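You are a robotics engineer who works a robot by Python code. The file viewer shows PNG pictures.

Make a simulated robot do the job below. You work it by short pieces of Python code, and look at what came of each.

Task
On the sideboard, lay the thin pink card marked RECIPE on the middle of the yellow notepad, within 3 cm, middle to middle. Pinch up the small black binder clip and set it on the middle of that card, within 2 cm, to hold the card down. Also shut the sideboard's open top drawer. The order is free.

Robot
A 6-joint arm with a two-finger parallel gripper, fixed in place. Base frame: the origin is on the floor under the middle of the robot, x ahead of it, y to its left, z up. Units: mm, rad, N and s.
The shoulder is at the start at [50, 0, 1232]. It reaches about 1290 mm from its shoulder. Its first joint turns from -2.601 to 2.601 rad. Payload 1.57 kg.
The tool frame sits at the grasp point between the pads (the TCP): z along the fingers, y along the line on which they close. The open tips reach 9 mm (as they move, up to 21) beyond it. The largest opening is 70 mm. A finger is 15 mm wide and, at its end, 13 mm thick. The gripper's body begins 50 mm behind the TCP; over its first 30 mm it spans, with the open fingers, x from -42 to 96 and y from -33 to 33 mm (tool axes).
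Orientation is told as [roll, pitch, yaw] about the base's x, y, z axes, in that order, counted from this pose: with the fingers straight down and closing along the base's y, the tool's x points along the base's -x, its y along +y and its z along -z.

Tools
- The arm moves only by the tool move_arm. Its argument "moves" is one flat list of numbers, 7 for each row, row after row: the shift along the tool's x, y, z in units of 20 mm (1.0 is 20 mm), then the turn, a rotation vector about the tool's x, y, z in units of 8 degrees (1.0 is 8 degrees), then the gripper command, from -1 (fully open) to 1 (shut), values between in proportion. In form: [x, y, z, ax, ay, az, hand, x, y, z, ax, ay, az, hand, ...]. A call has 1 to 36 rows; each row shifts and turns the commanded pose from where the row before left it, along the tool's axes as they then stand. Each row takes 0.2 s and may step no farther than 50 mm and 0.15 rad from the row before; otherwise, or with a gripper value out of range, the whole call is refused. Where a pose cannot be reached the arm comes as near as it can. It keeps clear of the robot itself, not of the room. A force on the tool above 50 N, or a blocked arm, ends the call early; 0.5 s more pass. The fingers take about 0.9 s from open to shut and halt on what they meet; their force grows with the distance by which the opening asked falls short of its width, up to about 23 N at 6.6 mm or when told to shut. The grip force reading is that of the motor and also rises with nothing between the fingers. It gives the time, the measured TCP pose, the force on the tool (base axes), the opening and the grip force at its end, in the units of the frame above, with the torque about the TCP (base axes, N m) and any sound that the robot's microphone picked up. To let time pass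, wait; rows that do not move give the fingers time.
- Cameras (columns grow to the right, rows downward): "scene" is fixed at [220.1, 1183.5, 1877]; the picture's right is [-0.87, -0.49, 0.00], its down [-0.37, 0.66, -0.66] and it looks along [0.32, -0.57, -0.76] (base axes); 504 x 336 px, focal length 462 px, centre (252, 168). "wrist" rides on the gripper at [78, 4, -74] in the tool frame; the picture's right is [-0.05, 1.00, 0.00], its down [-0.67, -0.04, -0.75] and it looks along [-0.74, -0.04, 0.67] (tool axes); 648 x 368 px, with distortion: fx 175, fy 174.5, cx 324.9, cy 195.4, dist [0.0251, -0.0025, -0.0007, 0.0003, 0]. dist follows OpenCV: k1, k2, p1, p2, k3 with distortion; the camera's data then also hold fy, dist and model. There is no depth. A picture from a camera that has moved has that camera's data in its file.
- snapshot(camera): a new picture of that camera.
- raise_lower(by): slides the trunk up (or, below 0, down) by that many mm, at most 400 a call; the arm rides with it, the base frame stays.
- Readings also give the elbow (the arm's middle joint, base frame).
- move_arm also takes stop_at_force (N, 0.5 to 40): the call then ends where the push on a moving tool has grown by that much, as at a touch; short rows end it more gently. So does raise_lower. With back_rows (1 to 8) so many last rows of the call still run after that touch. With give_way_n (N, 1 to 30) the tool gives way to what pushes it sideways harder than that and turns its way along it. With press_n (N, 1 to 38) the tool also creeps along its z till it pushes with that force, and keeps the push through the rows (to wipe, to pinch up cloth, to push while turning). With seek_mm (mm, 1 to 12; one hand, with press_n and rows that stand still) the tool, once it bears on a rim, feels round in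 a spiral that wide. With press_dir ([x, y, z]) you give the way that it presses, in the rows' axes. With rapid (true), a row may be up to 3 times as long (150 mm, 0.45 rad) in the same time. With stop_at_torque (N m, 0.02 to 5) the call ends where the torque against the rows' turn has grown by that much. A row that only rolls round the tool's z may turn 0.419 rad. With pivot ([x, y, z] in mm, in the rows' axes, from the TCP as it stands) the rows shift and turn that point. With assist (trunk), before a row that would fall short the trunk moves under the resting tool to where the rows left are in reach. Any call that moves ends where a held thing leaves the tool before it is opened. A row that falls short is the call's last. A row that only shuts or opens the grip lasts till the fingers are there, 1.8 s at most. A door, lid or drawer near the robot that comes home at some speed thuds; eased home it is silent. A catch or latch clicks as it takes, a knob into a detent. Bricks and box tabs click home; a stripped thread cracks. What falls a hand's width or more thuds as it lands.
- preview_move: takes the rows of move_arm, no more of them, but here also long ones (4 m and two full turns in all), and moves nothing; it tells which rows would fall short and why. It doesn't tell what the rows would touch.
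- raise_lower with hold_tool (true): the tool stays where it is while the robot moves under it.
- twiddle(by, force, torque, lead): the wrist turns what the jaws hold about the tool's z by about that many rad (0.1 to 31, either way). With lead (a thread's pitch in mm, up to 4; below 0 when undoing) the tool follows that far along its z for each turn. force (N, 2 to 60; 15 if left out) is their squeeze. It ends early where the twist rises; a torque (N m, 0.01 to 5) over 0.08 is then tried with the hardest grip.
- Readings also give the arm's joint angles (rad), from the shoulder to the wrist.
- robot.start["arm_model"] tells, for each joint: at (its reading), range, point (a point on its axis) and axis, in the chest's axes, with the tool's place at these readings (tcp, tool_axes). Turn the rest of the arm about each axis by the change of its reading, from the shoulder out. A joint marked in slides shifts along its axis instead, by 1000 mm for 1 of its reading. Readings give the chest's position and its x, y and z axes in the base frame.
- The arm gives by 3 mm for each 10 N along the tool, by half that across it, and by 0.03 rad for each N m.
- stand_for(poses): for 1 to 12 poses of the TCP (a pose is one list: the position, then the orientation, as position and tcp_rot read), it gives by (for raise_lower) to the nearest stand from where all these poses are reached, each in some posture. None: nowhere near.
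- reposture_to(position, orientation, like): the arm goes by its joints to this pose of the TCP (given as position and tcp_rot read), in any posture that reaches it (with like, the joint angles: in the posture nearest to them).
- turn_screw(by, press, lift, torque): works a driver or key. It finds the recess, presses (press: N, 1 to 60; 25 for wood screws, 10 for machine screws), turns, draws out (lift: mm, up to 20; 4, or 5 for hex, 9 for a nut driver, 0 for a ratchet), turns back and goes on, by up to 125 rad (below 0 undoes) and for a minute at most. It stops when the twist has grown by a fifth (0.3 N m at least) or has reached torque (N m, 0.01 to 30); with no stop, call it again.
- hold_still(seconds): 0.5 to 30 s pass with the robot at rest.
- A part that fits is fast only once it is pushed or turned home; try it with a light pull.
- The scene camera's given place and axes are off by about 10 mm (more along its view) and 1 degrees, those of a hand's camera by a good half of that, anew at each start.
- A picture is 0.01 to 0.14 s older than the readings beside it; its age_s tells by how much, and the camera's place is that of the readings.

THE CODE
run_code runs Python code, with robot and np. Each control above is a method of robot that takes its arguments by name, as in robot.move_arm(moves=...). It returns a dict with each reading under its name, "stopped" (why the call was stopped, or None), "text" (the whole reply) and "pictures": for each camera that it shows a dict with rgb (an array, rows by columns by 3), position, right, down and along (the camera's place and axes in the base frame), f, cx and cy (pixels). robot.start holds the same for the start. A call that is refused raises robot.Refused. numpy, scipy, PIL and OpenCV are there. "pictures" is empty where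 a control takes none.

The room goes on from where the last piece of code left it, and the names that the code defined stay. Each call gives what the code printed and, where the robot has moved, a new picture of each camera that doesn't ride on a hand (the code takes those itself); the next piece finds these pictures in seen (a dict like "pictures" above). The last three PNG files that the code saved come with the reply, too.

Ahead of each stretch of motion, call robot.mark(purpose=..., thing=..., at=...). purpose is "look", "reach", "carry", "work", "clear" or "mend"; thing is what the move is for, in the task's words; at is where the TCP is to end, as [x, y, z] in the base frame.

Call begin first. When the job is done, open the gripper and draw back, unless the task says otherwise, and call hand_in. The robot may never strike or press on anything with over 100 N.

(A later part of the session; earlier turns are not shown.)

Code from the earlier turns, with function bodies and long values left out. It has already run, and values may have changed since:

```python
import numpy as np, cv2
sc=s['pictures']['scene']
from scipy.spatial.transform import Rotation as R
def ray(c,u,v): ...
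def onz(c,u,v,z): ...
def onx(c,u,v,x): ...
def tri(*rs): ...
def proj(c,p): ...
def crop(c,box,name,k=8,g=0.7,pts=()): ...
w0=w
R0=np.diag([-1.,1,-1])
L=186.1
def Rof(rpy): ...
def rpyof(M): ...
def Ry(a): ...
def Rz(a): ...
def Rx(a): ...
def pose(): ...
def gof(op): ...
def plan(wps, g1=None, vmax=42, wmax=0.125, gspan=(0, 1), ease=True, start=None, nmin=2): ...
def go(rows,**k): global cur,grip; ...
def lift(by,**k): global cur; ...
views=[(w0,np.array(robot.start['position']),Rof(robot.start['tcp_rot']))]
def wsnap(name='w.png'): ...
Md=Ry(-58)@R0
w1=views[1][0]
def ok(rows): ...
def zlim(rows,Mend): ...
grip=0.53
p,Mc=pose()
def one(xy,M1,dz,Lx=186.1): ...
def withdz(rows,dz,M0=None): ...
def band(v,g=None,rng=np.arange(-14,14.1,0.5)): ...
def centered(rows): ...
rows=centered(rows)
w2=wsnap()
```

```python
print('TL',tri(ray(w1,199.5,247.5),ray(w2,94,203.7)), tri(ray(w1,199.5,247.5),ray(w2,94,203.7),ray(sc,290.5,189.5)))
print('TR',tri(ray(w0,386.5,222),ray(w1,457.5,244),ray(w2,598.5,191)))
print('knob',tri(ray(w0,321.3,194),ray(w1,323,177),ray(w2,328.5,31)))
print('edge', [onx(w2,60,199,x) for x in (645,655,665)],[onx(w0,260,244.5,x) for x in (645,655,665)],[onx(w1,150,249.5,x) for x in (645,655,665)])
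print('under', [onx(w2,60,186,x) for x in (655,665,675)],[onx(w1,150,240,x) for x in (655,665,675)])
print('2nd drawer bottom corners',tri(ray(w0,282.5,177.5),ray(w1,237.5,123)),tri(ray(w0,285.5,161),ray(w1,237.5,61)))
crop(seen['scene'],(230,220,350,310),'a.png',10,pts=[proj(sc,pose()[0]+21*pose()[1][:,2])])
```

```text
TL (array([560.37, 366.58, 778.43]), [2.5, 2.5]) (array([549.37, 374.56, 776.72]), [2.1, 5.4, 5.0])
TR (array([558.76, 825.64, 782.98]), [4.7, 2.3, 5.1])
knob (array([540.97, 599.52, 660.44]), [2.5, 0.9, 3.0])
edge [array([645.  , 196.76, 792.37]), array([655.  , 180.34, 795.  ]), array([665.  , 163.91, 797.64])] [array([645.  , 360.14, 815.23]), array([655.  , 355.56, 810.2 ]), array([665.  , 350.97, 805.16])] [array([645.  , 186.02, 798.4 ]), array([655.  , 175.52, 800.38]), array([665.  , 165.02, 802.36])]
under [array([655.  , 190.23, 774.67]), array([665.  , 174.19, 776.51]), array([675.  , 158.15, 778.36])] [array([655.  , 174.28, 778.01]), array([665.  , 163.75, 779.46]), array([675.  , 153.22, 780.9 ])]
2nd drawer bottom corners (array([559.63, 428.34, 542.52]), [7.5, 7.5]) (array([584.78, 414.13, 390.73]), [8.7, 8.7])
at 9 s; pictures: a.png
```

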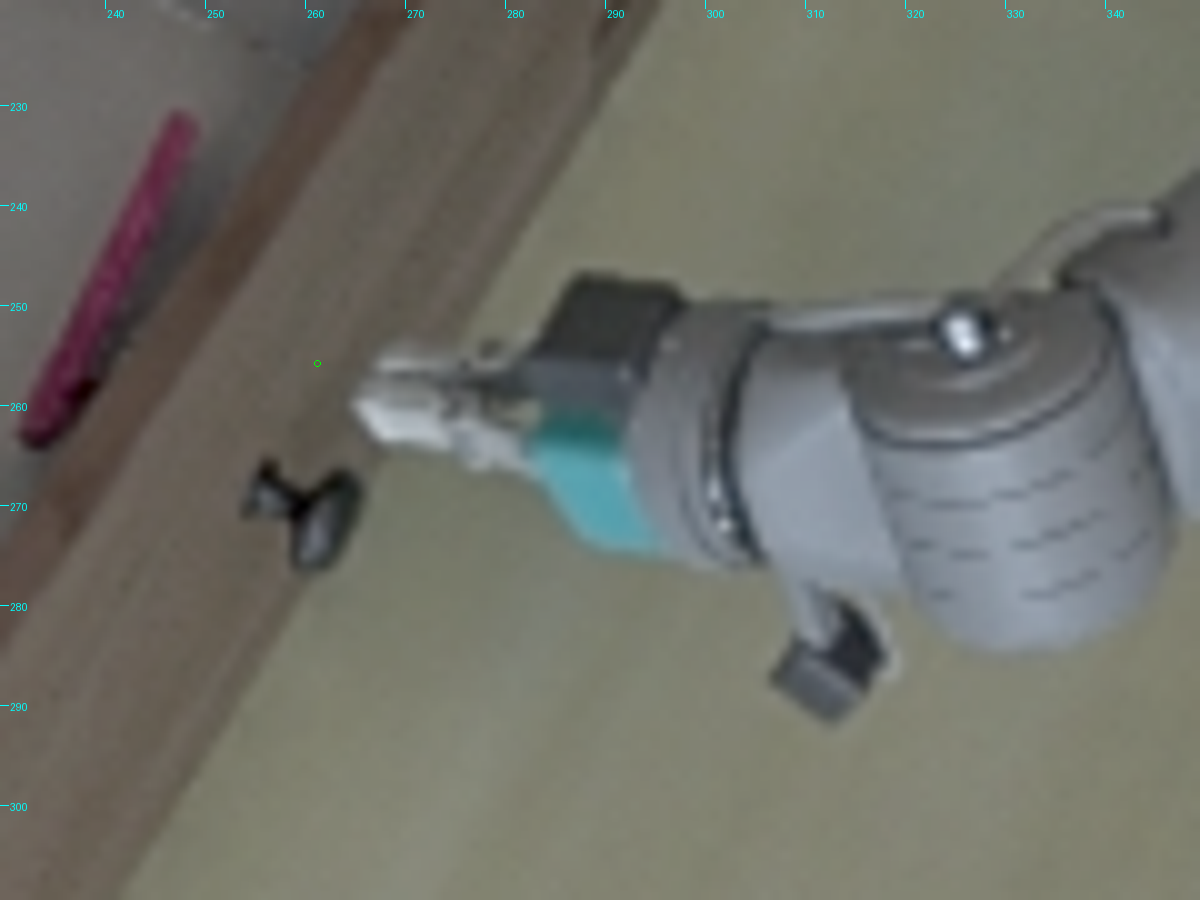

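```python
def line(steps,g=None):
    Mc=pose()[1]; g=grip if g is None else g
    rows=[]
    for s_ in steps: rows+=list(Mc.T@np.array([s_[0],s_[1],0.])/20)+[0,0,0,g]
    return [float(x) for x in rows]
rows=centered(line([(15,0)]*9+[(2,0)]*22))
robot.mark(purpose='work',thing="the sideboard's open top drawer",at=[660,598,753])
go(rows,stop_at_force=15); w3=wsnap()
```

```text
band -4.0 -1.0 7 rows 31
time_s: 17.4
position: [659.0, 597.8, 753.4]
tcp_rot: [-0.005, -1.016, 0.002]
force: [-2.1, -0.9, 0.9]
moment: [0.02, -0.03, -0.01]
opening: 0.0
grasp_force: 18.3
joint angles: [-0.925, 0.0, 0.134, 0.134, -0.911, -1.037, 1.192]
elbow: [441.4, 516.4, 853.5]
joints allow a turn about the tool's z of: [1.745, -4.189]
trunk travel left (down, up): [-347.0, 623.0]
chest position: [0.8, 0.0, 852.2]
chest axes: [[1.0, 0.0001, 0.0001], [-0.0001, 1.0, 0.0], [-0.0001, 0.0, 1.0]]
heard: click
stopped in row 23: the force on the tool changed by as much as was asked; the commanded pose now lies on the row's line, as far along as the tool got
view 3
at 17 s; pictures: scene, w.png
```

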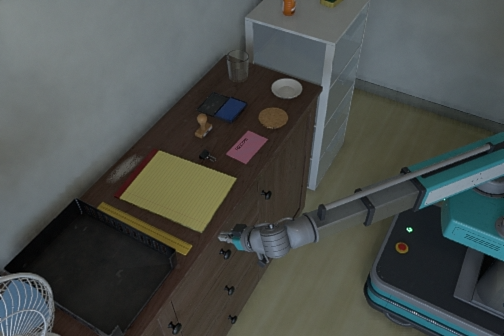

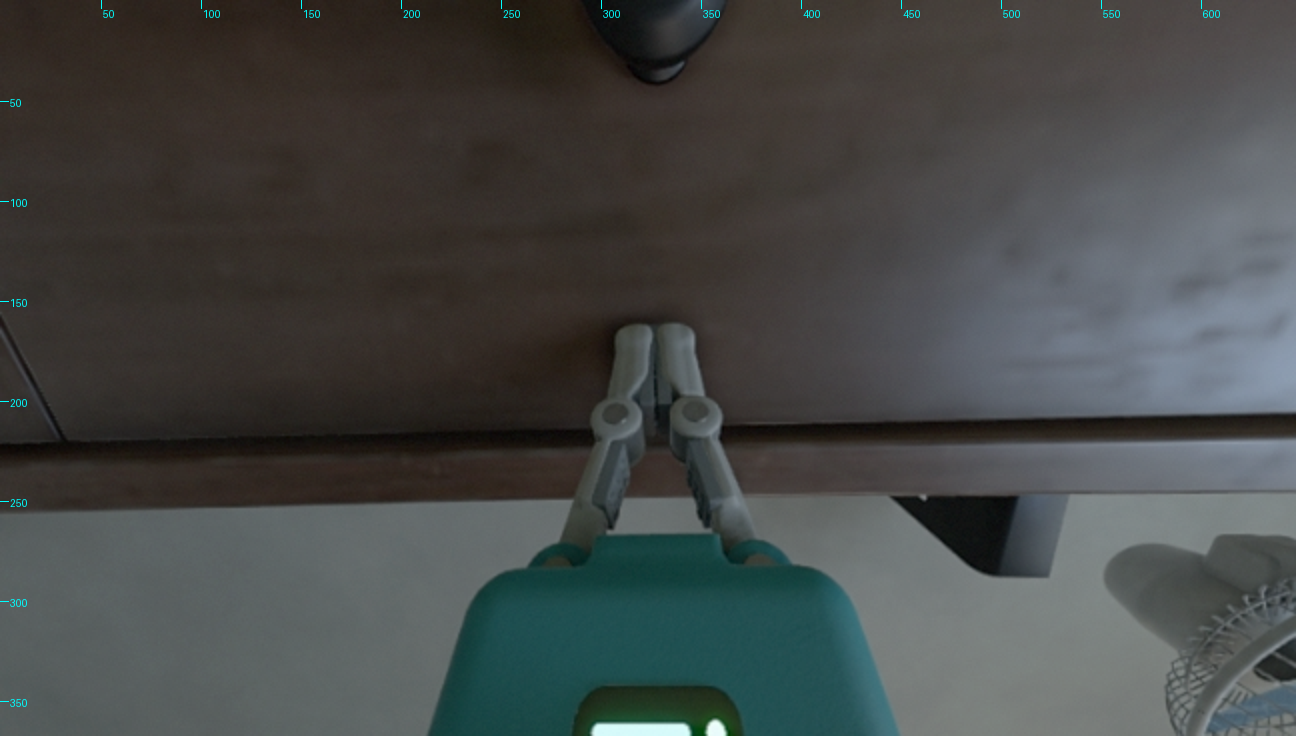

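```python
sc1=seen['scene']
crop(sc1,(160,170,300,336),'a.png',7,g=0.6,pts=[proj(sc,pose()[0]+21*pose()[1][:,2])])
crop(w3,(0,130,140,280),'b.png',6,g=0.5)
print([onx(w3,200,251,x) for x in (655,665,675)],[onx(w3,200,223,x) for x in (655,665,675)],[onx(w3,200,216,x) for x in (675,681)])
```

```text
[array([655.  , 512.12, 793.37]), array([665.  , 503.24, 799.86]), array([675.  , 494.36, 806.35])] [array([655.  , 517.02, 773.03]), array([665.  , 508.63, 777.5 ]), array([675.  , 500.24, 781.97])] [array([675.  , 501.64, 776.24]), array([681.  , 496.68, 778.63])]
at 17 s; pictures: a.png, b.png
```

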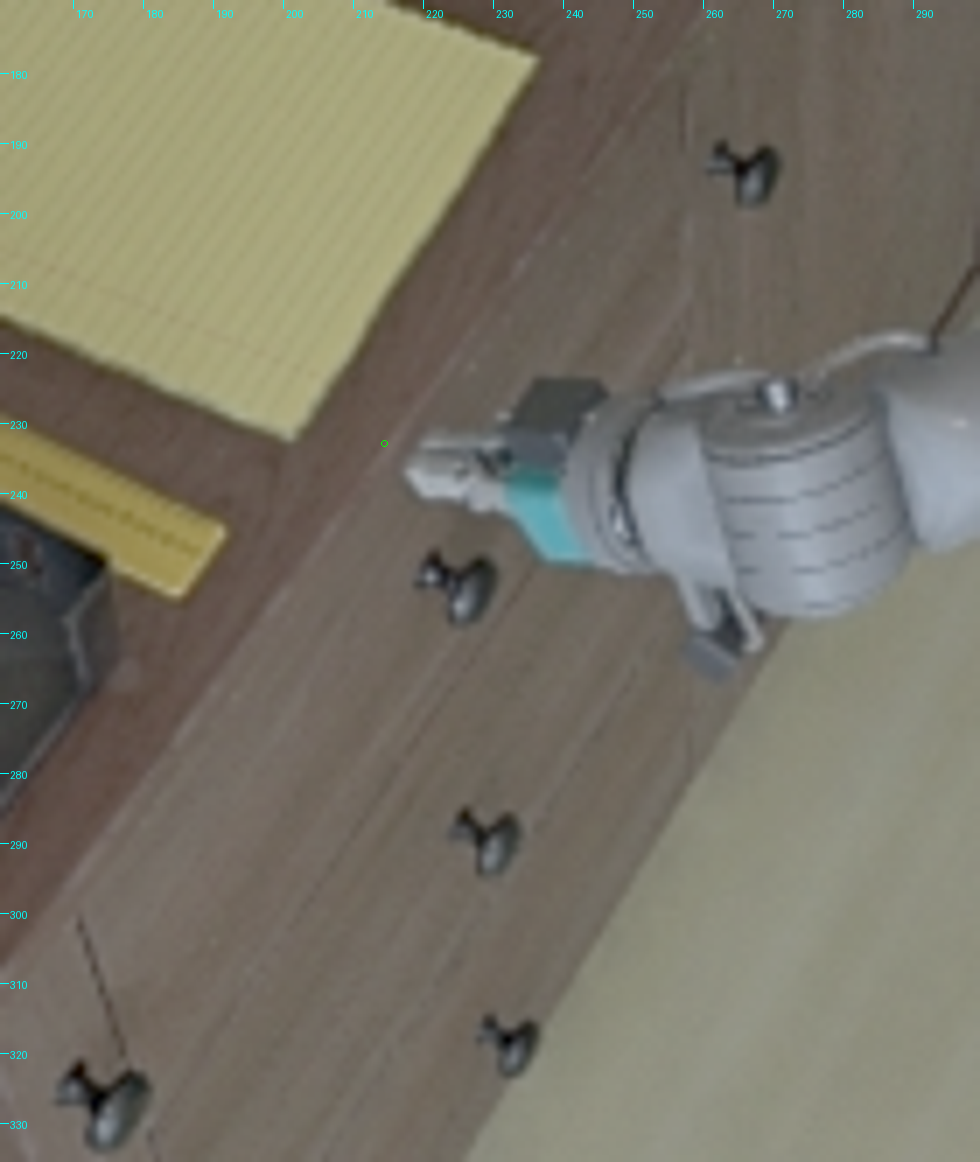

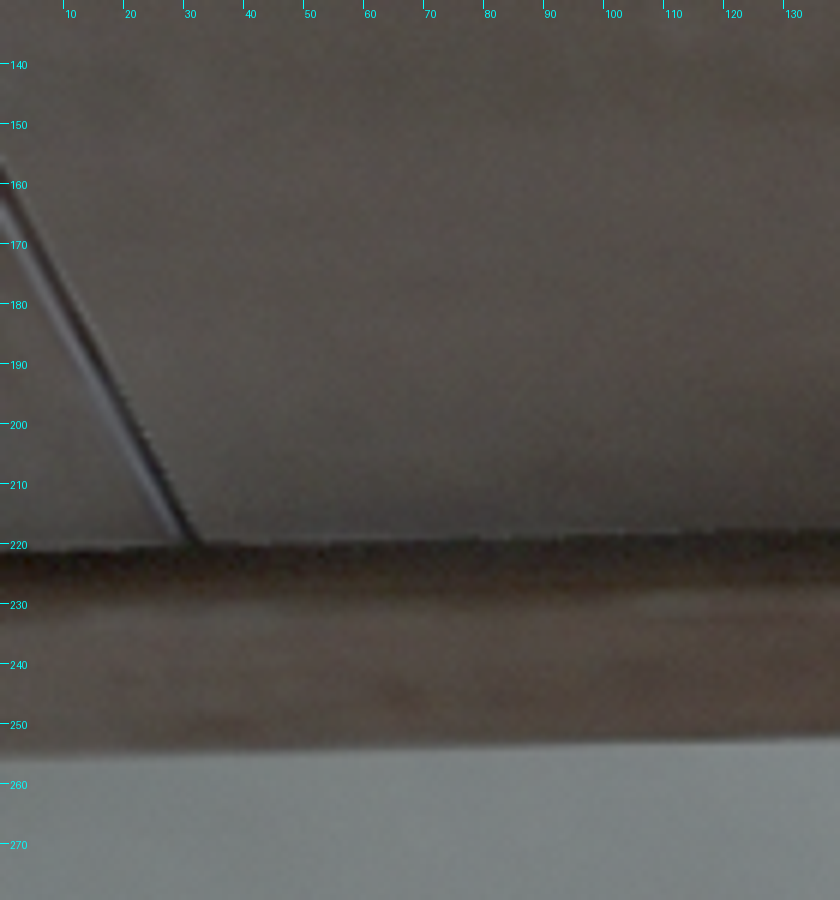

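```python
rows,P,M=plan([((600,560),Ry(-50)@R0),((565,310),R0)],g1=gof(36),gspan=(0.3,0.9))
print(P, P-L*M[:,:,2])
rows=centered(rows)
robot.mark(purpose='clear',thing="the sideboard's top drawer",at=[565,310,666])
go(rows); w4=wsnap('w4.png'); sc2=robot.snapshot(camera='scene')['pictures']['scene']
if np.linalg.norm(pose()[0][:2]-[565,310])<5:
    robot.mark(purpose='reach',thing="the pink card marked RECIPE",at=[565,310,876])
    lift(210); w5=wsnap()
```

```text
[[647.9  592.63 749.91]
 [625.8  581.88 743.19]
 [599.52 558.8  730.98]
 [590.91 534.22 715.66]
 [583.56 507.42 702.09]
 [577.47 478.29 690.46]
 [572.61 446.7  680.9 ]
 [568.98 412.76 673.58]
 [566.65 378.45 668.77]
 [565.39 344.23 666.14]
 [565.04 321.42 665.42]
 [565.   310.   665.33]] [[491.93 593.15 851.43]
 [474.42 582.22 851.43]
 [457.66 558.8  851.43]
 [463.63 534.22 851.43]
 [472.52 507.42 851.43]
 [484.09 478.29 851.43]
 [498.1  446.7  851.43]
 [514.19 412.76 851.43]
 [531.02 378.45 851.43]
 [548.02 344.23 851.43]
 [559.35 321.42 851.43]
 [565.   310.   851.43]]
band -2.0 0.5 6 rows 12
time_s: 20.3
position: [565.6, 310.2, 665.6]
tcp_rot: [0.003, -0.001, 0.001]
force: [-0.2, 0.2, -0.1]
moment: [-0.03, 0.01, 0.02]
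opening: 36.4
grasp_force: 0.0
joint angles: [-0.541, 0.0, 0.061, 0.061, 0.002, -1.567, 0.539]
elbow: [482.2, 259.9, 850.1]
joints allow a turn about the tool's z of: [0.0, 0.0]
trunk travel left (down, up): [-347.0, 623.0]
chest position: [0.9, 0.0, 852.2]
chest axes: [[1.0, 0.0001, -0.0001], [-0.0001, 1.0, -0.0001], [0.0001, 0.0001, 1.0]]
view 4
time_s: 23.2
position: [565.6, 312.1, 874.4]
tcp_rot: [0.003, -0.001, 0.001]
force: [-0.2, 0.7, -0.4]
moment: [-0.01, -0.01, -0.01]
opening: 36.4
grasp_force: 0.1
joint angles: [-0.541, 0.0, 0.061, 0.061, 0.0, -1.567, 0.539]
elbow: [481.0, 258.7, 1058.8]
trunk travel left (down, up): [-557.0, 413.0]
chest position: [0.9, -0.3, 1061.6]
chest axes: [[1.0, 0.0001, -0.0001], [-0.0001, 1.0, -0.0001], [0.0001, 0.0001, 1.0]]
view 5
at 23 s; pictures: scene, w4.png, w.png
```

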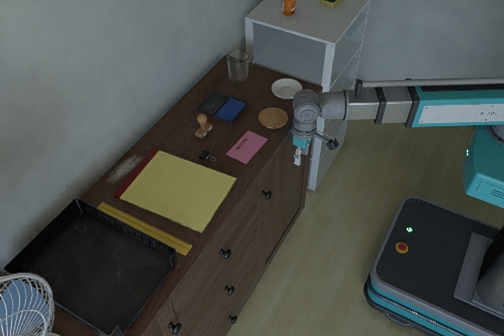

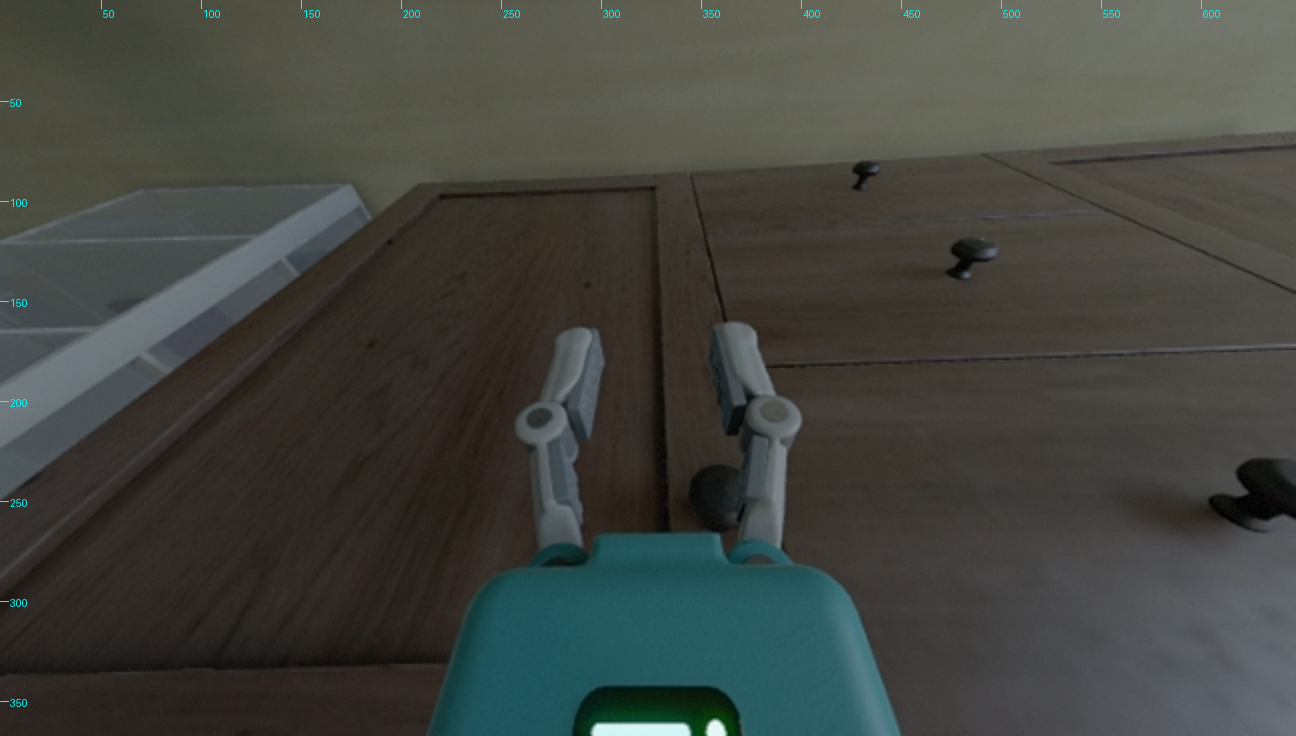

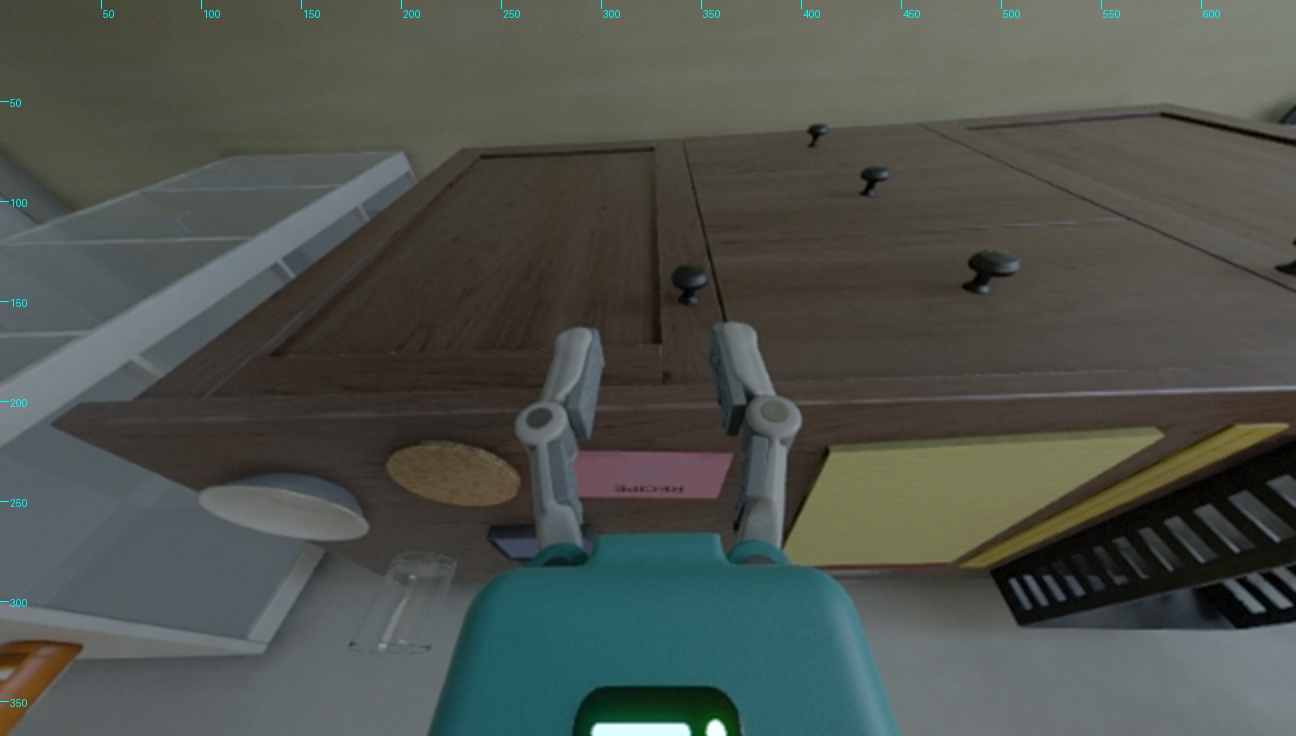

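```python
sc3=seen['scene']
crop(w5,(270,180,430,290),'a.png',8)
crop(w5,(460,110,620,240),'b.png',8)
crop(sc3,(270,70,350,180),'c.png',10,pts=[proj(sc,pose()[0]+19*pose()[1][:,2]+s_*np.array([0,24,0])) for s_ in(1,-1)])
print([onz(w5,*p,800) for p in[(366.5,226),(359,249),(25,212),(330,203.5)]])
```

```text
[array([731.85, 367.01, 800.  ]), array([816.02, 362.82, 800.  ]), array([ 667.26, -105.85,  800.  ]), array([671.5, 310.4, 800. ])]
at 23 s; pictures: a.png, b.png, c.png
```

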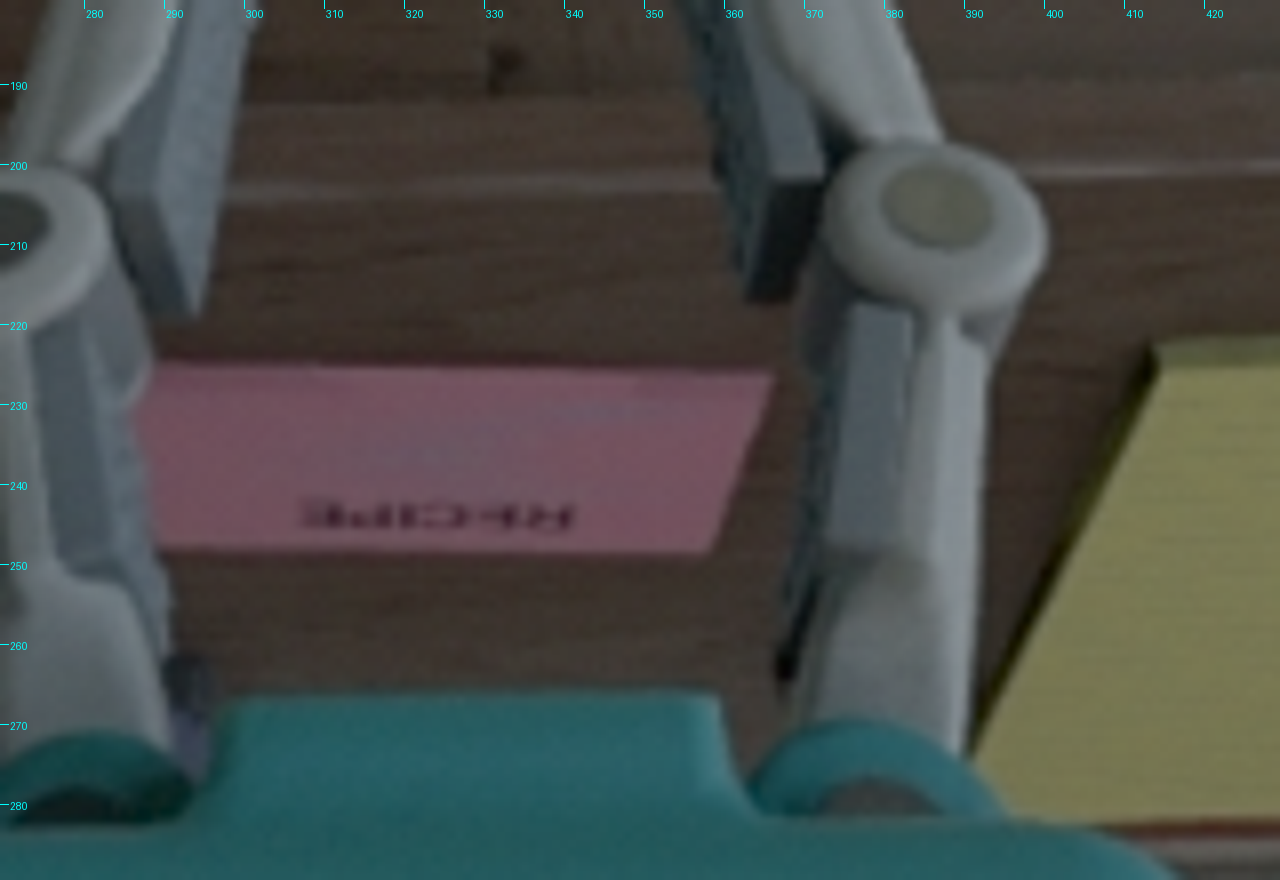

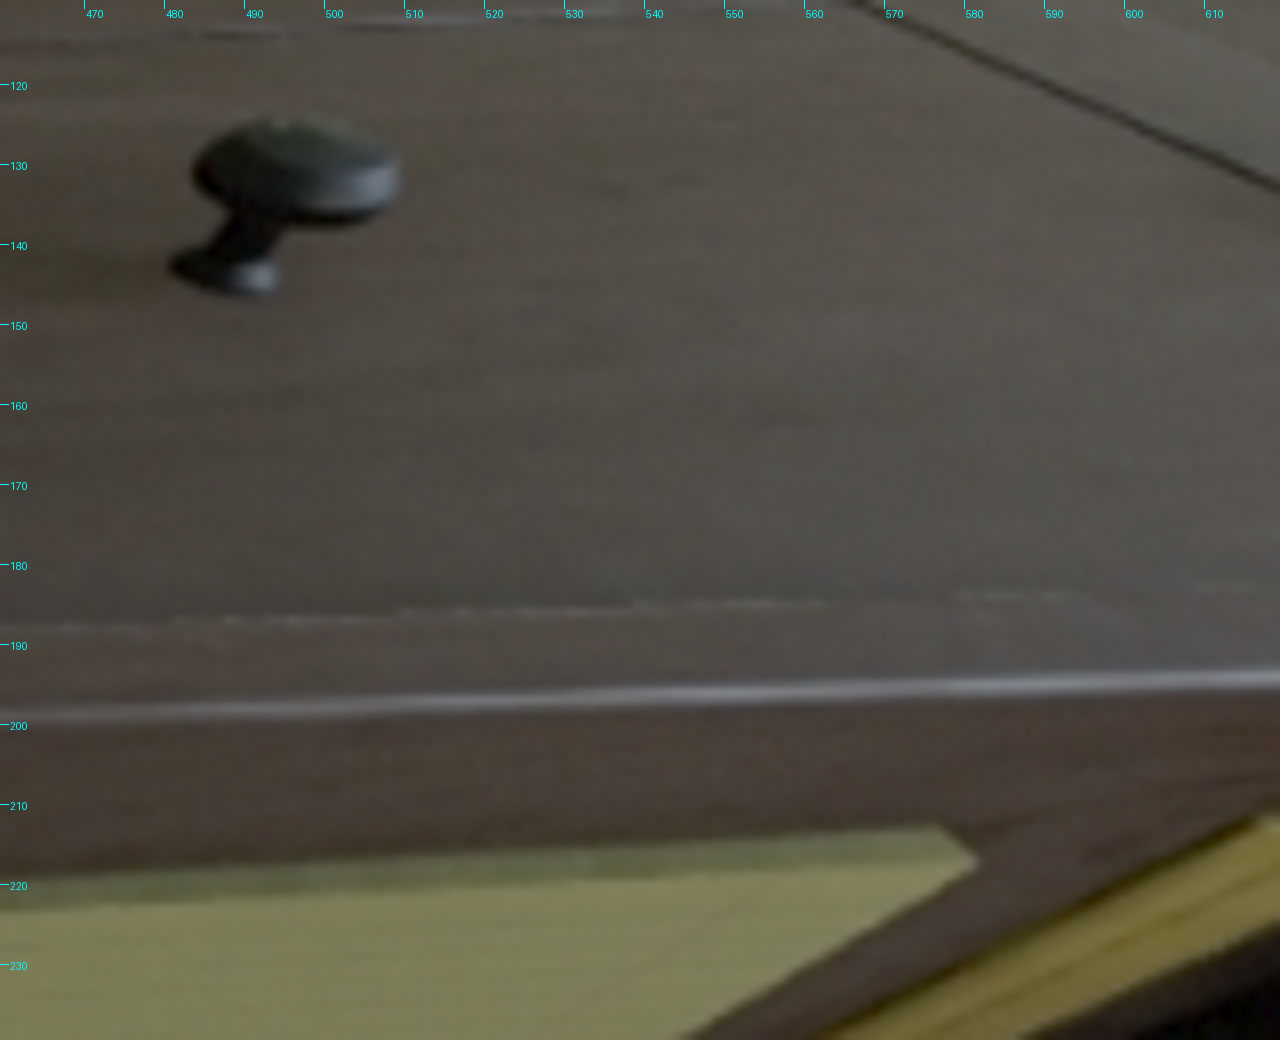

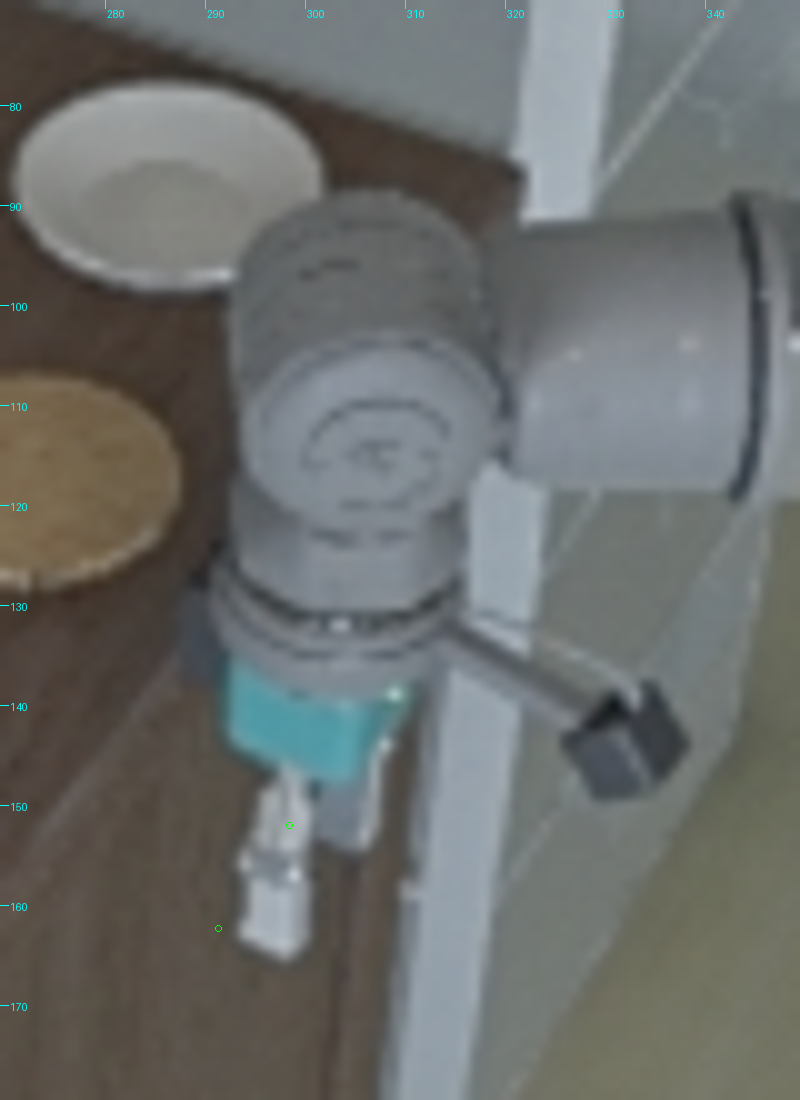

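```python
from scipy.optimize import least_squares
def camM(c): return np.c_[c['right'],c['down'],c['along']]
for c,p,Mv in views: print(Mv.T@(c['position']-p), R.from_matrix(Mv.T@camM(c)).as_rotvec(degrees=True))
def fix(c,x):
    M_=camM(c); M2=M_@R.from_rotvec(x[3:6],degrees=True).as_matrix()
    d=dict(c); d['position']=c['position']+M_@x[:3]; d['right'],d['down'],d['along']=M2.T; return d
# name: {view:(u,v)}
obs={
 'cardNL':{'s':(245.7,164),5:(366.5,226)},
 'cardFL':{'s':(225.3,153.6),5:(358.3,248.6)},
 'cardNR':{'s':(268,138.7)},
 'cardFR':{'s':(247.8,129.3)},
 'padNR':{'s':(236.7,177.7),5:(414.4,225.2),0:(283.3,251.7)},
 'padNL':{'s':(201.2,231.2),5:(582,217),0:(334.7,249)},
 'padFR':{'s':(154,148)},
 'padFL':{'s':(113.3,195.5)},
 'padNLb':{5:(577,212.5),'s':(201.4,232.6)},
 'corner':{'s':(322,87),0:(145.5,247.2),1:(40,252.5),5:(25,212)},
 'dTL':{'s':(290.5,189.5),1:(199.5,247.5),2:(94,203.7)},
 'dTR':{'s':(209,316),0:(386.5,222),1:(457.5,244),2:(598.5,191)},
 'k1':{'s':(226,253.7),5:(496.5,131)},
 'k2':{'s':(229.8,290),5:(437,87),4:(487,125),1:(323,93),0:(322.5,175.5)},
 'k3':{'s':(233,319),5:(408.7,64.5),4:(432.5,83.5),0:(323,151)},
 'kd':{'s':(267,194.5),5:(344,138)},
 'k0':{'s':(262,271.7),0:(321.3,194),1:(323.3,177),2:(328.5,33)},
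}
ontop=['cardNL','cardFL','cardNR','cardFR','padNLb','corner']; onpad=['padNR','padNL','padFR','padFL']
known=[(views[2][1]+20*views[2][2][:,2],(266.5,258)),(views[5][1]+18*views[5][2][:,2]+[0,25,0],(297.3,163.5))]
# fingertip symmetric constraint in the wrist picture: shut fingers' seam
seam=[(2,(326.2,165)),(2,(327.8,215))]
def bundle(ztop=None,verbose=True):
    names=list(obs)
    X0=[]
    for n in names:
        rs=[ray(sc if k=='s' else views[k][0],*uv) for k,uv in obs[n].items()]
        X0.append(tri(*rs)[0] if len(rs)>1 else rs[0][0]+rs[0][1]*(803-rs[0][0][2])/rs[0][1][2])
    nv=len(views)
    def res(x,det=False):
        xs,xw,zt,zp=x[:6],x[6:12],x[12],x[13]; dv=x[14:14+3*nv].reshape(-1,3); X=x[14+3*nv:].reshape(-1,3)
        cams={'s':fix(sc,xs)}
        for i in range(nv):
            cams[i]=fix(views[i][0],xw); cams[i]['position']=cams[i]['position']+dv[i]
        r=list(xs/[8,8,15,.8,.8,.8])+list(xw/[4,4,6,.5,.5,.5])+list(dv.ravel()/0.7)
        for n,p in zip(names,X):
            for k,uv in obs[n].items():
                e=proj(cams[k],p)-uv; r+=list(e/0.5)
                if det and np.abs(e).max()>0.9:print('  res',n,k,e)
            if n in ontop:r.append((p[2]-zt)/0.5)
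            if n in onpad:r.append((p[2]-zp)/0.5)
        for p,uv in known:r+=list((proj(cams['s'],p)-uv)/0.8)
        for k,uv in seam:
            o,d=ray(cams[k],*uv);_,p,Mv=views[k];o=Mv.T@(o-p);d=Mv.T@d;r.append((o+d*(7-o[0])/d[0])[1]/0.9)
        if ztop:r.append((zt-ztop[0])/ztop[1])
        return np.array(r)
    sol=least_squares(res,np.r_[np.zeros(12),800,808,np.zeros(3*nv),np.ravel(X0)],loss='soft_l1'); x=sol.x
    res(x,True); pts=dict(zip(names,x[14+3*nv:].reshape(-1,3)))
    print('scene',x[:6],'wrist',x[6:12],'z',x[12:14])
    if verbose:
        for n in names:print(n,pts[n])
    return x[:6],x[6:12],x[12],x[13],pts
xs,xw,zt,zp,pts=bundle()
print('card',np.mean([pts[n] for n in pts if n.startswith('card')],0))
```

```text
[ 80.9    3.96 -74.5 ] [-36.82 -38.91  87.03]
[ 78.48   3.52 -75.37] [-36.98 -38.93  86.99]
[ 77.56   2.78 -75.06] [-36.81 -38.92  87.  ]
[ 76.74   3.53 -75.63] [-36.8  -38.78  87.  ]
[ 78.12   2.6  -75.17] [-36.81 -38.91  86.95]
[ 78.92   0.91 -75.78] [-36.86 -38.94  86.93]
  res dTR 1 [-0.01 -1.65]
  res k2 0 [0.7  1.18]
  res k0 1 [-0.02  2.06]
scene [-4.26  3.27  5.61  0.38 -0.45  0.22] wrist [-0.31 -0.52  3.67  0.4   0.27 -0.39] z [800.17 806.62]
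cardNL [723.83 366.59 800.3 ]
cardFL [801.77 361.24 800.37]
cardNR [714.49 235.22 800.17]
cardFR [794.21 229.12 800.17]
padNR [715.45 433.89 806.66]
padNL [702.64 644.83 806.57]
padFR [1009.87  455.35  806.62]
padFL [995.46 667.47 806.62]
padNLb [702.03 644.21 799.93]
corner [667.79 -94.77 800.07]
dTL [561.88 371.11 776.73]
dTR [559.71 827.49 776.86]
k1 [656.5  600.69 658.44]
k2 [657.4  599.84 423.61]
k3 [656.94 598.73 184.91]
kd [657.79 340.03 654.89]
k0 [534.95 600.92 663.21]
card [758.57 298.04 800.25]
at 23 s; pictures: none, as the robot has not moved
```

```python
rows,P,M=plan([((763,298),Rz(-4)@R0)])
rows=centered(rows)
robot.mark(purpose='reach',thing="the pink card marked RECIPE",at=[763,298,819])
go(rows); w6=wsnap()
crop(w6,(220,60,480,290),'a.png',5)
```

```text
band -1.0 1.5 6 rows 7
time_s: 25.0
position: [762.4, 295.3, 875.9]
tcp_rot: [0.0, 0.002, -0.068]
force: [0.4, -0.3, -0.8]
moment: [0.02, 0.04, -0.03]
opening: 36.4
grasp_force: 0.1
joint angles: [-0.393, 0.0, 0.145, 0.145, 0.0, -1.573, 0.463]
elbow: [674.7, 254.3, 1064.2]
joints allow a turn about the tool's z of: [2.443, -3.316]
trunk travel left (down, up): [-557.0, 413.0]
chest position: [0.7, 0.7, 1061.5]
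chest axes: [[1.0, 0.0001, -0.0001], [-0.0001, 1.0, 0.0], [0.0001, 0.0, 1.0]]
view 6
at 25 s; pictures: scene, w.png, a.png
```

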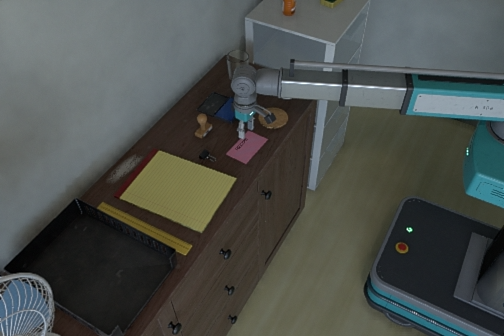

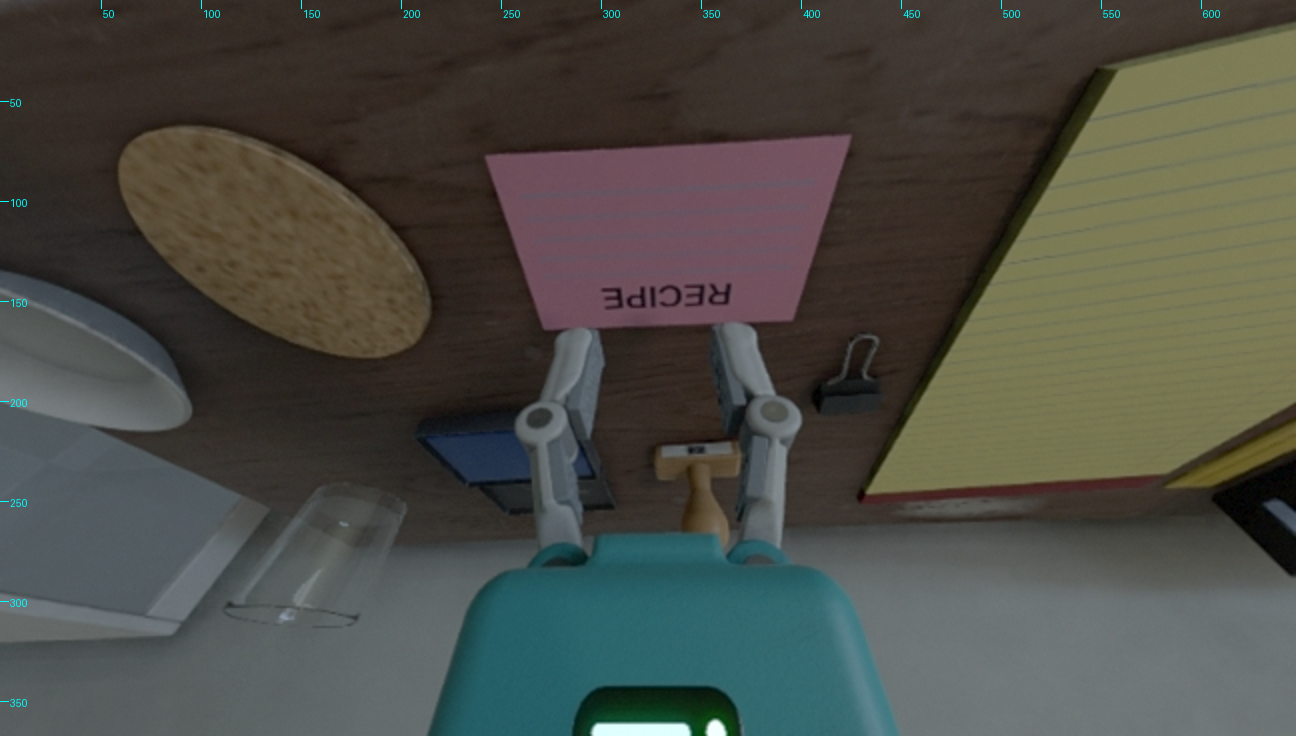

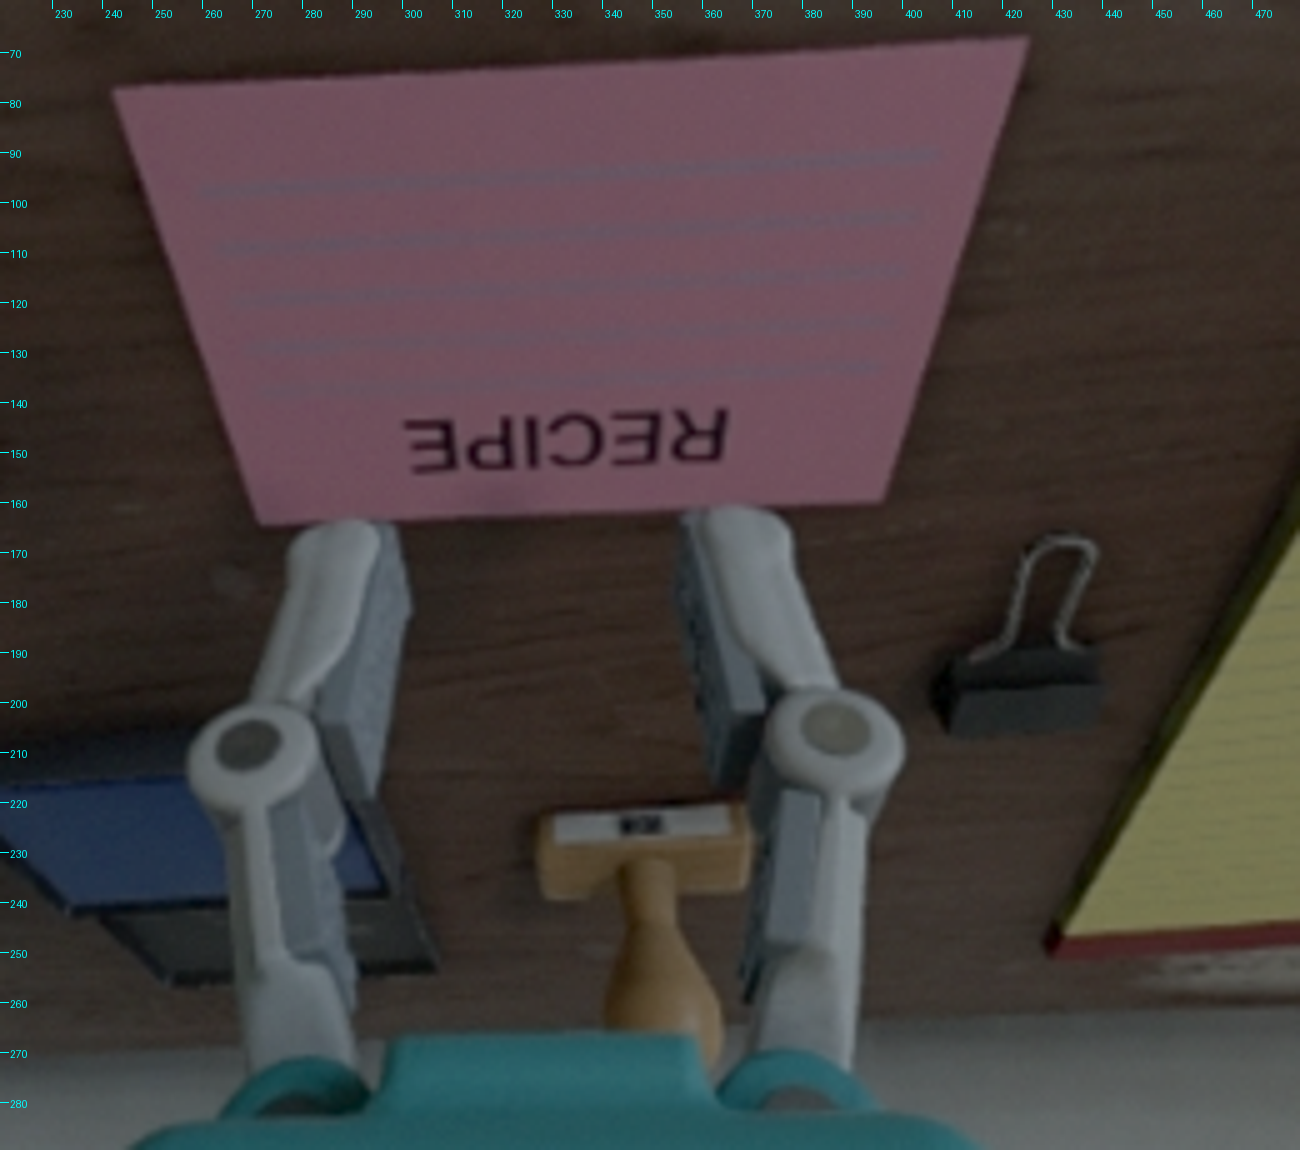

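```python
obs['cardNR'][6]=(242,77.3);obs['cardNL'][6]=(425.5,66.7);obs['cardFL'][6]=(396.3,159.7);obs['cardFR'][6]=(271.5,164.5)
obs['padNR'][6]=(558,34);obs['padFR'][6]=(431,250.5);obs['padFL'][6]=(575,242.5)
xs,xw,zt,zp,pts=bundle()
cc=[pts[n] for n in('cardNL','cardFL','cardFR','cardNR')]
print('card',np.mean(cc,0),[np.linalg.norm(cc[i]-cc[i-1]) for i in range(4)])
c5=fix(w5,xw);print('edge',[onz(c5,*p,zt) for p in[(310,203.3),(410,200.8),(500,198),(600,194.8)]])
c3=fix(w3,xw);print([onz(c3,*p,zt) for p in[(70,254.3),(130,252.7)]])
c6=fix(w6,xw);print('clip',[onz(c6,*p) for p in[(410.5,197.3,zt+13),(440.5,195.8,zt+13),(409.5,207,zt+13),(438,205,zt+13),(433,166.5,zt+2),(409,191,zt),(439,189,zt)]])
crop(w6,(395,155,455,215),'a.png',16,g=0.5)
```

```text
res dTR 1 [-0.04 -1.61]
  res k2 0 [0.65 1.2 ]
  res k0 1 [-0.05  2.07]
scene [-5.31  2.74  8.4   0.33 -0.41  0.12] wrist [-0.5  -0.15  3.47  0.46  0.31 -0.44] z [800.36 806.84]
cardNL [723.24 366.8  800.44]
cardFL [800.28 361.87 800.51]
cardNR [714.79 238.6  800.39]
cardFR [792.09 233.08 800.38]
padNR [715.35 434.56 806.83]
padNL [702.04 645.07 806.73]
padFR [1007.27  457.57  806.81]
padFL [993.73 668.73 807.  ]
padNLb [701.43 644.46 800.08]
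corner [667.77 -93.71 800.34]
dTL [561.38 371.68 776.95]
dTR [559.24 827.38 776.75]
k1 [655.87 601.   658.59]
k2 [656.59 599.86 423.8 ]
k3 [655.86 598.75 185.12]
kd [657.72 340.45 654.55]
k0 [534.7  600.84 663.3 ]
card [757.6  300.09 800.43] [np.float64(128.4810830407807), np.float64(77.18869450216273), np.float64(129.04992297685192), np.float64(77.50458851592698)]
edge [array([666.02, 284.9 , 800.36]), array([666.41, 414.37, 800.36]), array([665.63, 523.  , 800.36]), array([664.71, 634.05, 800.36])]
[array([668.67, 409.11, 800.36]), array([668.86, 452.63, 800.36])]
clip [array([845.75, 382.88, 813.36]), array([846.8 , 415.51, 813.36]), array([864.08, 386.03, 813.36]), array([863.72, 418.62, 813.36]), array([811.75, 400.47, 802.36]), array([849.18, 386.03, 800.36]), array([849.56, 420.22, 800.36])]
at 25 s; pictures: a.png
```

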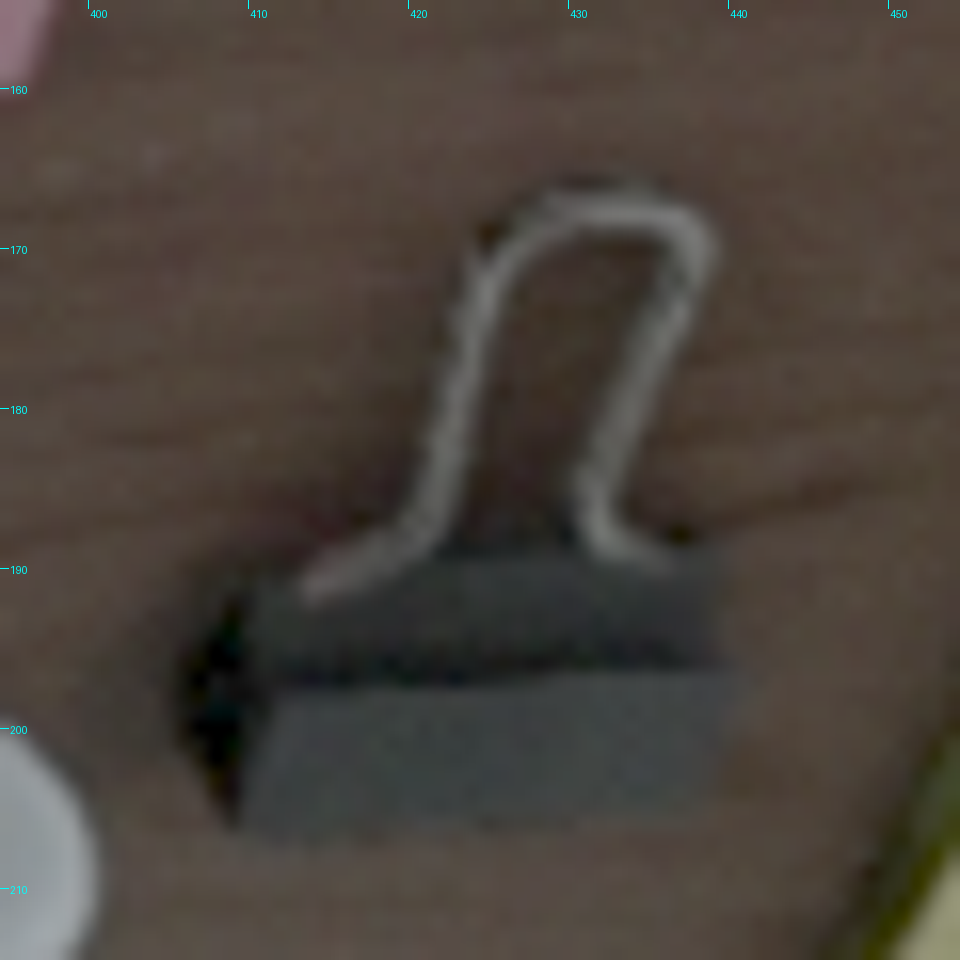

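```python
robot.mark(purpose='reach',thing="the pink card marked RECIPE",at=[763,298,818])
lift(-57,stop_at_force=5); w7=wsnap()
```

```text
time_s: 28.9
position: [762.0, 295.5, 821.8]
tcp_rot: [0.0, 0.0, -0.068]
force: [0.1, 0.6, 3.5]
moment: [0.01, -0.01, -0.02]
opening: 36.4
grasp_force: 0.5
joint angles: [-0.393, 0.0, 0.145, 0.145, 0.0, -1.571, 0.463]
elbow: [670.7, 258.9, 1004.6]
trunk travel left (down, up): [-503.0, 467.0]
chest position: [0.4, 0.4, 1006.8]
chest axes: [[1.0, 0.0, 0.0001], [0.0, 1.0, 0.0], [-0.0001, 0.0, 1.0]]
stopped: the force on the tool changed by as much as was asked; the commanded pose is now the measured one
view 7
at 29 s; pictures: scene, w.png
```

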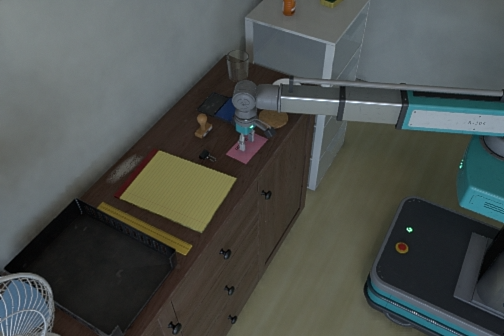

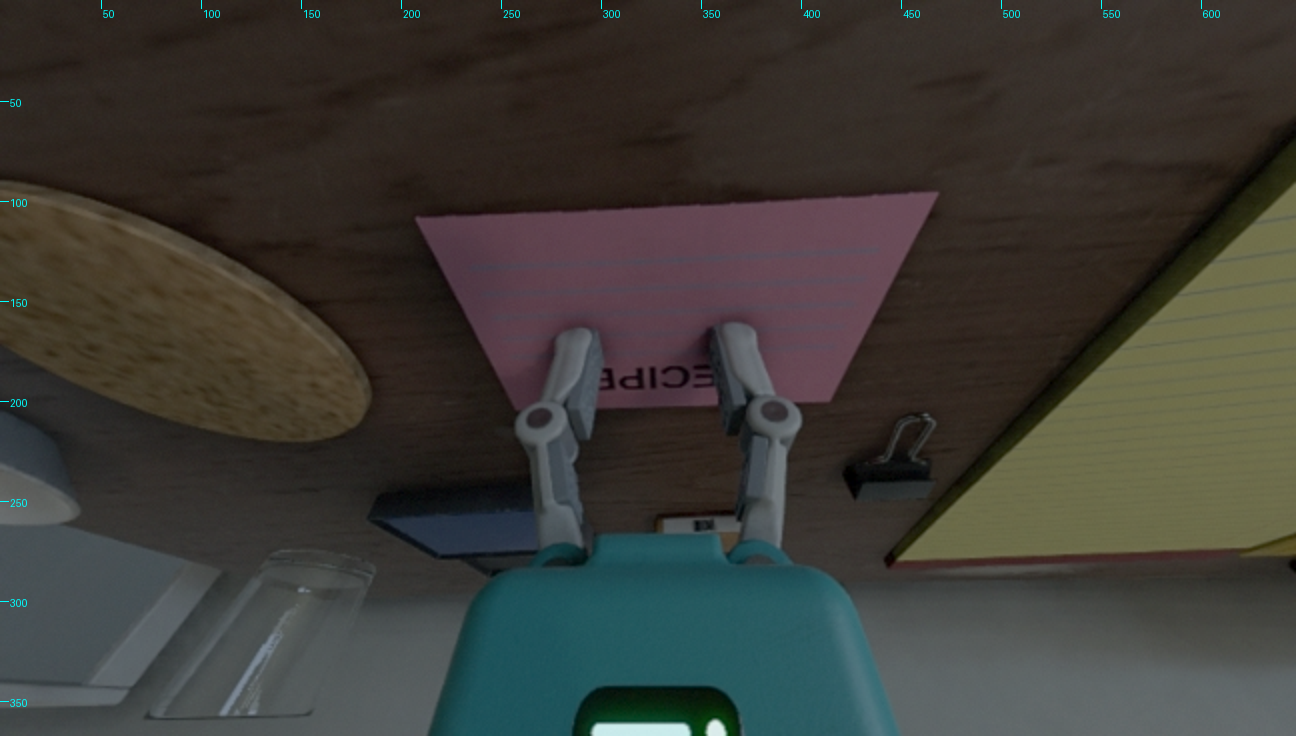

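```python
obs['cardNR'][7]=(207.5,108.5);obs['cardNL'][7]=(469.3,95.5);obs['cardFL'][7]=(415,200.7)
xs,xw,zt,zp,pts=bundle(verbose=False)
cc=[pts[n] for n in('cardNL','cardFL','cardFR','cardNR')]
print('card',np.mean(cc,0),[np.linalg.norm(cc[i]-cc[i-1]) for i in range(4)])
c5=fix(w5,xw);print('edge',[onz(c5,*p,zt) for p in[(310,203.3),(410,200.8)]])
Mh=np.array([[0,0,1.],[-1,0,0],[0,-1,0]]); print(np.linalg.det(Mh))
r_,P,M=plan([((684,341),R0),((600,345),Mh)]); print([robot.preview_move(moves=withdz(r_,dz))['text'] for dz in(-1,0,1)])
rows,P,M=plan([((684,341),R0)],vmax=10)
rows=centered(rows)
if any(ok(withdz(r_,dz)) for dz in(-1,0,1)):
    robot.mark(purpose='work',thing="the pink card marked RECIPE",at=[684,341,821])
    go(rows); w8=wsnap()
```

```text
res dTR 1 [-0.03 -1.66]
  res k2 0 [0.63 1.16]
  res k0 1 [-0.07  2.01]
scene [-5.23  2.78  7.99  0.33 -0.43  0.09] wrist [-0.66 -0.37  3.37  0.44  0.34 -0.45] z [800.44 806.87]
card [757.94 300.54 800.52] [np.float64(128.18891626755035), np.float64(77.10095842304808), np.float64(128.972934930348), np.float64(77.47311486657226)]
edge [array([665.75, 284.89, 800.44]), array([666.1 , 414.27, 800.44])]
1.0
['every row is in reach', 'every row is in reach', "would fall short: row 16 (row 16: the arm can't take that pose from this posture; short by 11.0 mm and 0.052 rad; another posture of the arm reaches the last pose; with assist the robot looks for a place from which the rows are in reach)"]
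band -1.5 2.0 8 rows 12
time_s: 31.7
position: [683.3, 341.6, 821.1]
tcp_rot: [-0.003, -0.004, 0.001]
force: [1.0, -0.8, 5.0]
moment: [0.03, -0.03, -0.01]
opening: 36.4
grasp_force: 0.6
joint angles: [-0.494, 0.0, 0.119, 0.119, -0.003, -1.569, 0.494]
elbow: [597.0, 291.6, 1008.4]
joints allow a turn about the tool's z of: [2.443, -3.491]
trunk travel left (down, up): [-503.0, 467.0]
chest position: [0.4, 0.3, 1006.8]
chest axes: [[1.0, 0.0, 0.0001], [0.0, 1.0, 0.0001], [-0.0001, -0.0001, 1.0]]
view 8
at 32 s; pictures: scene, w.png
```

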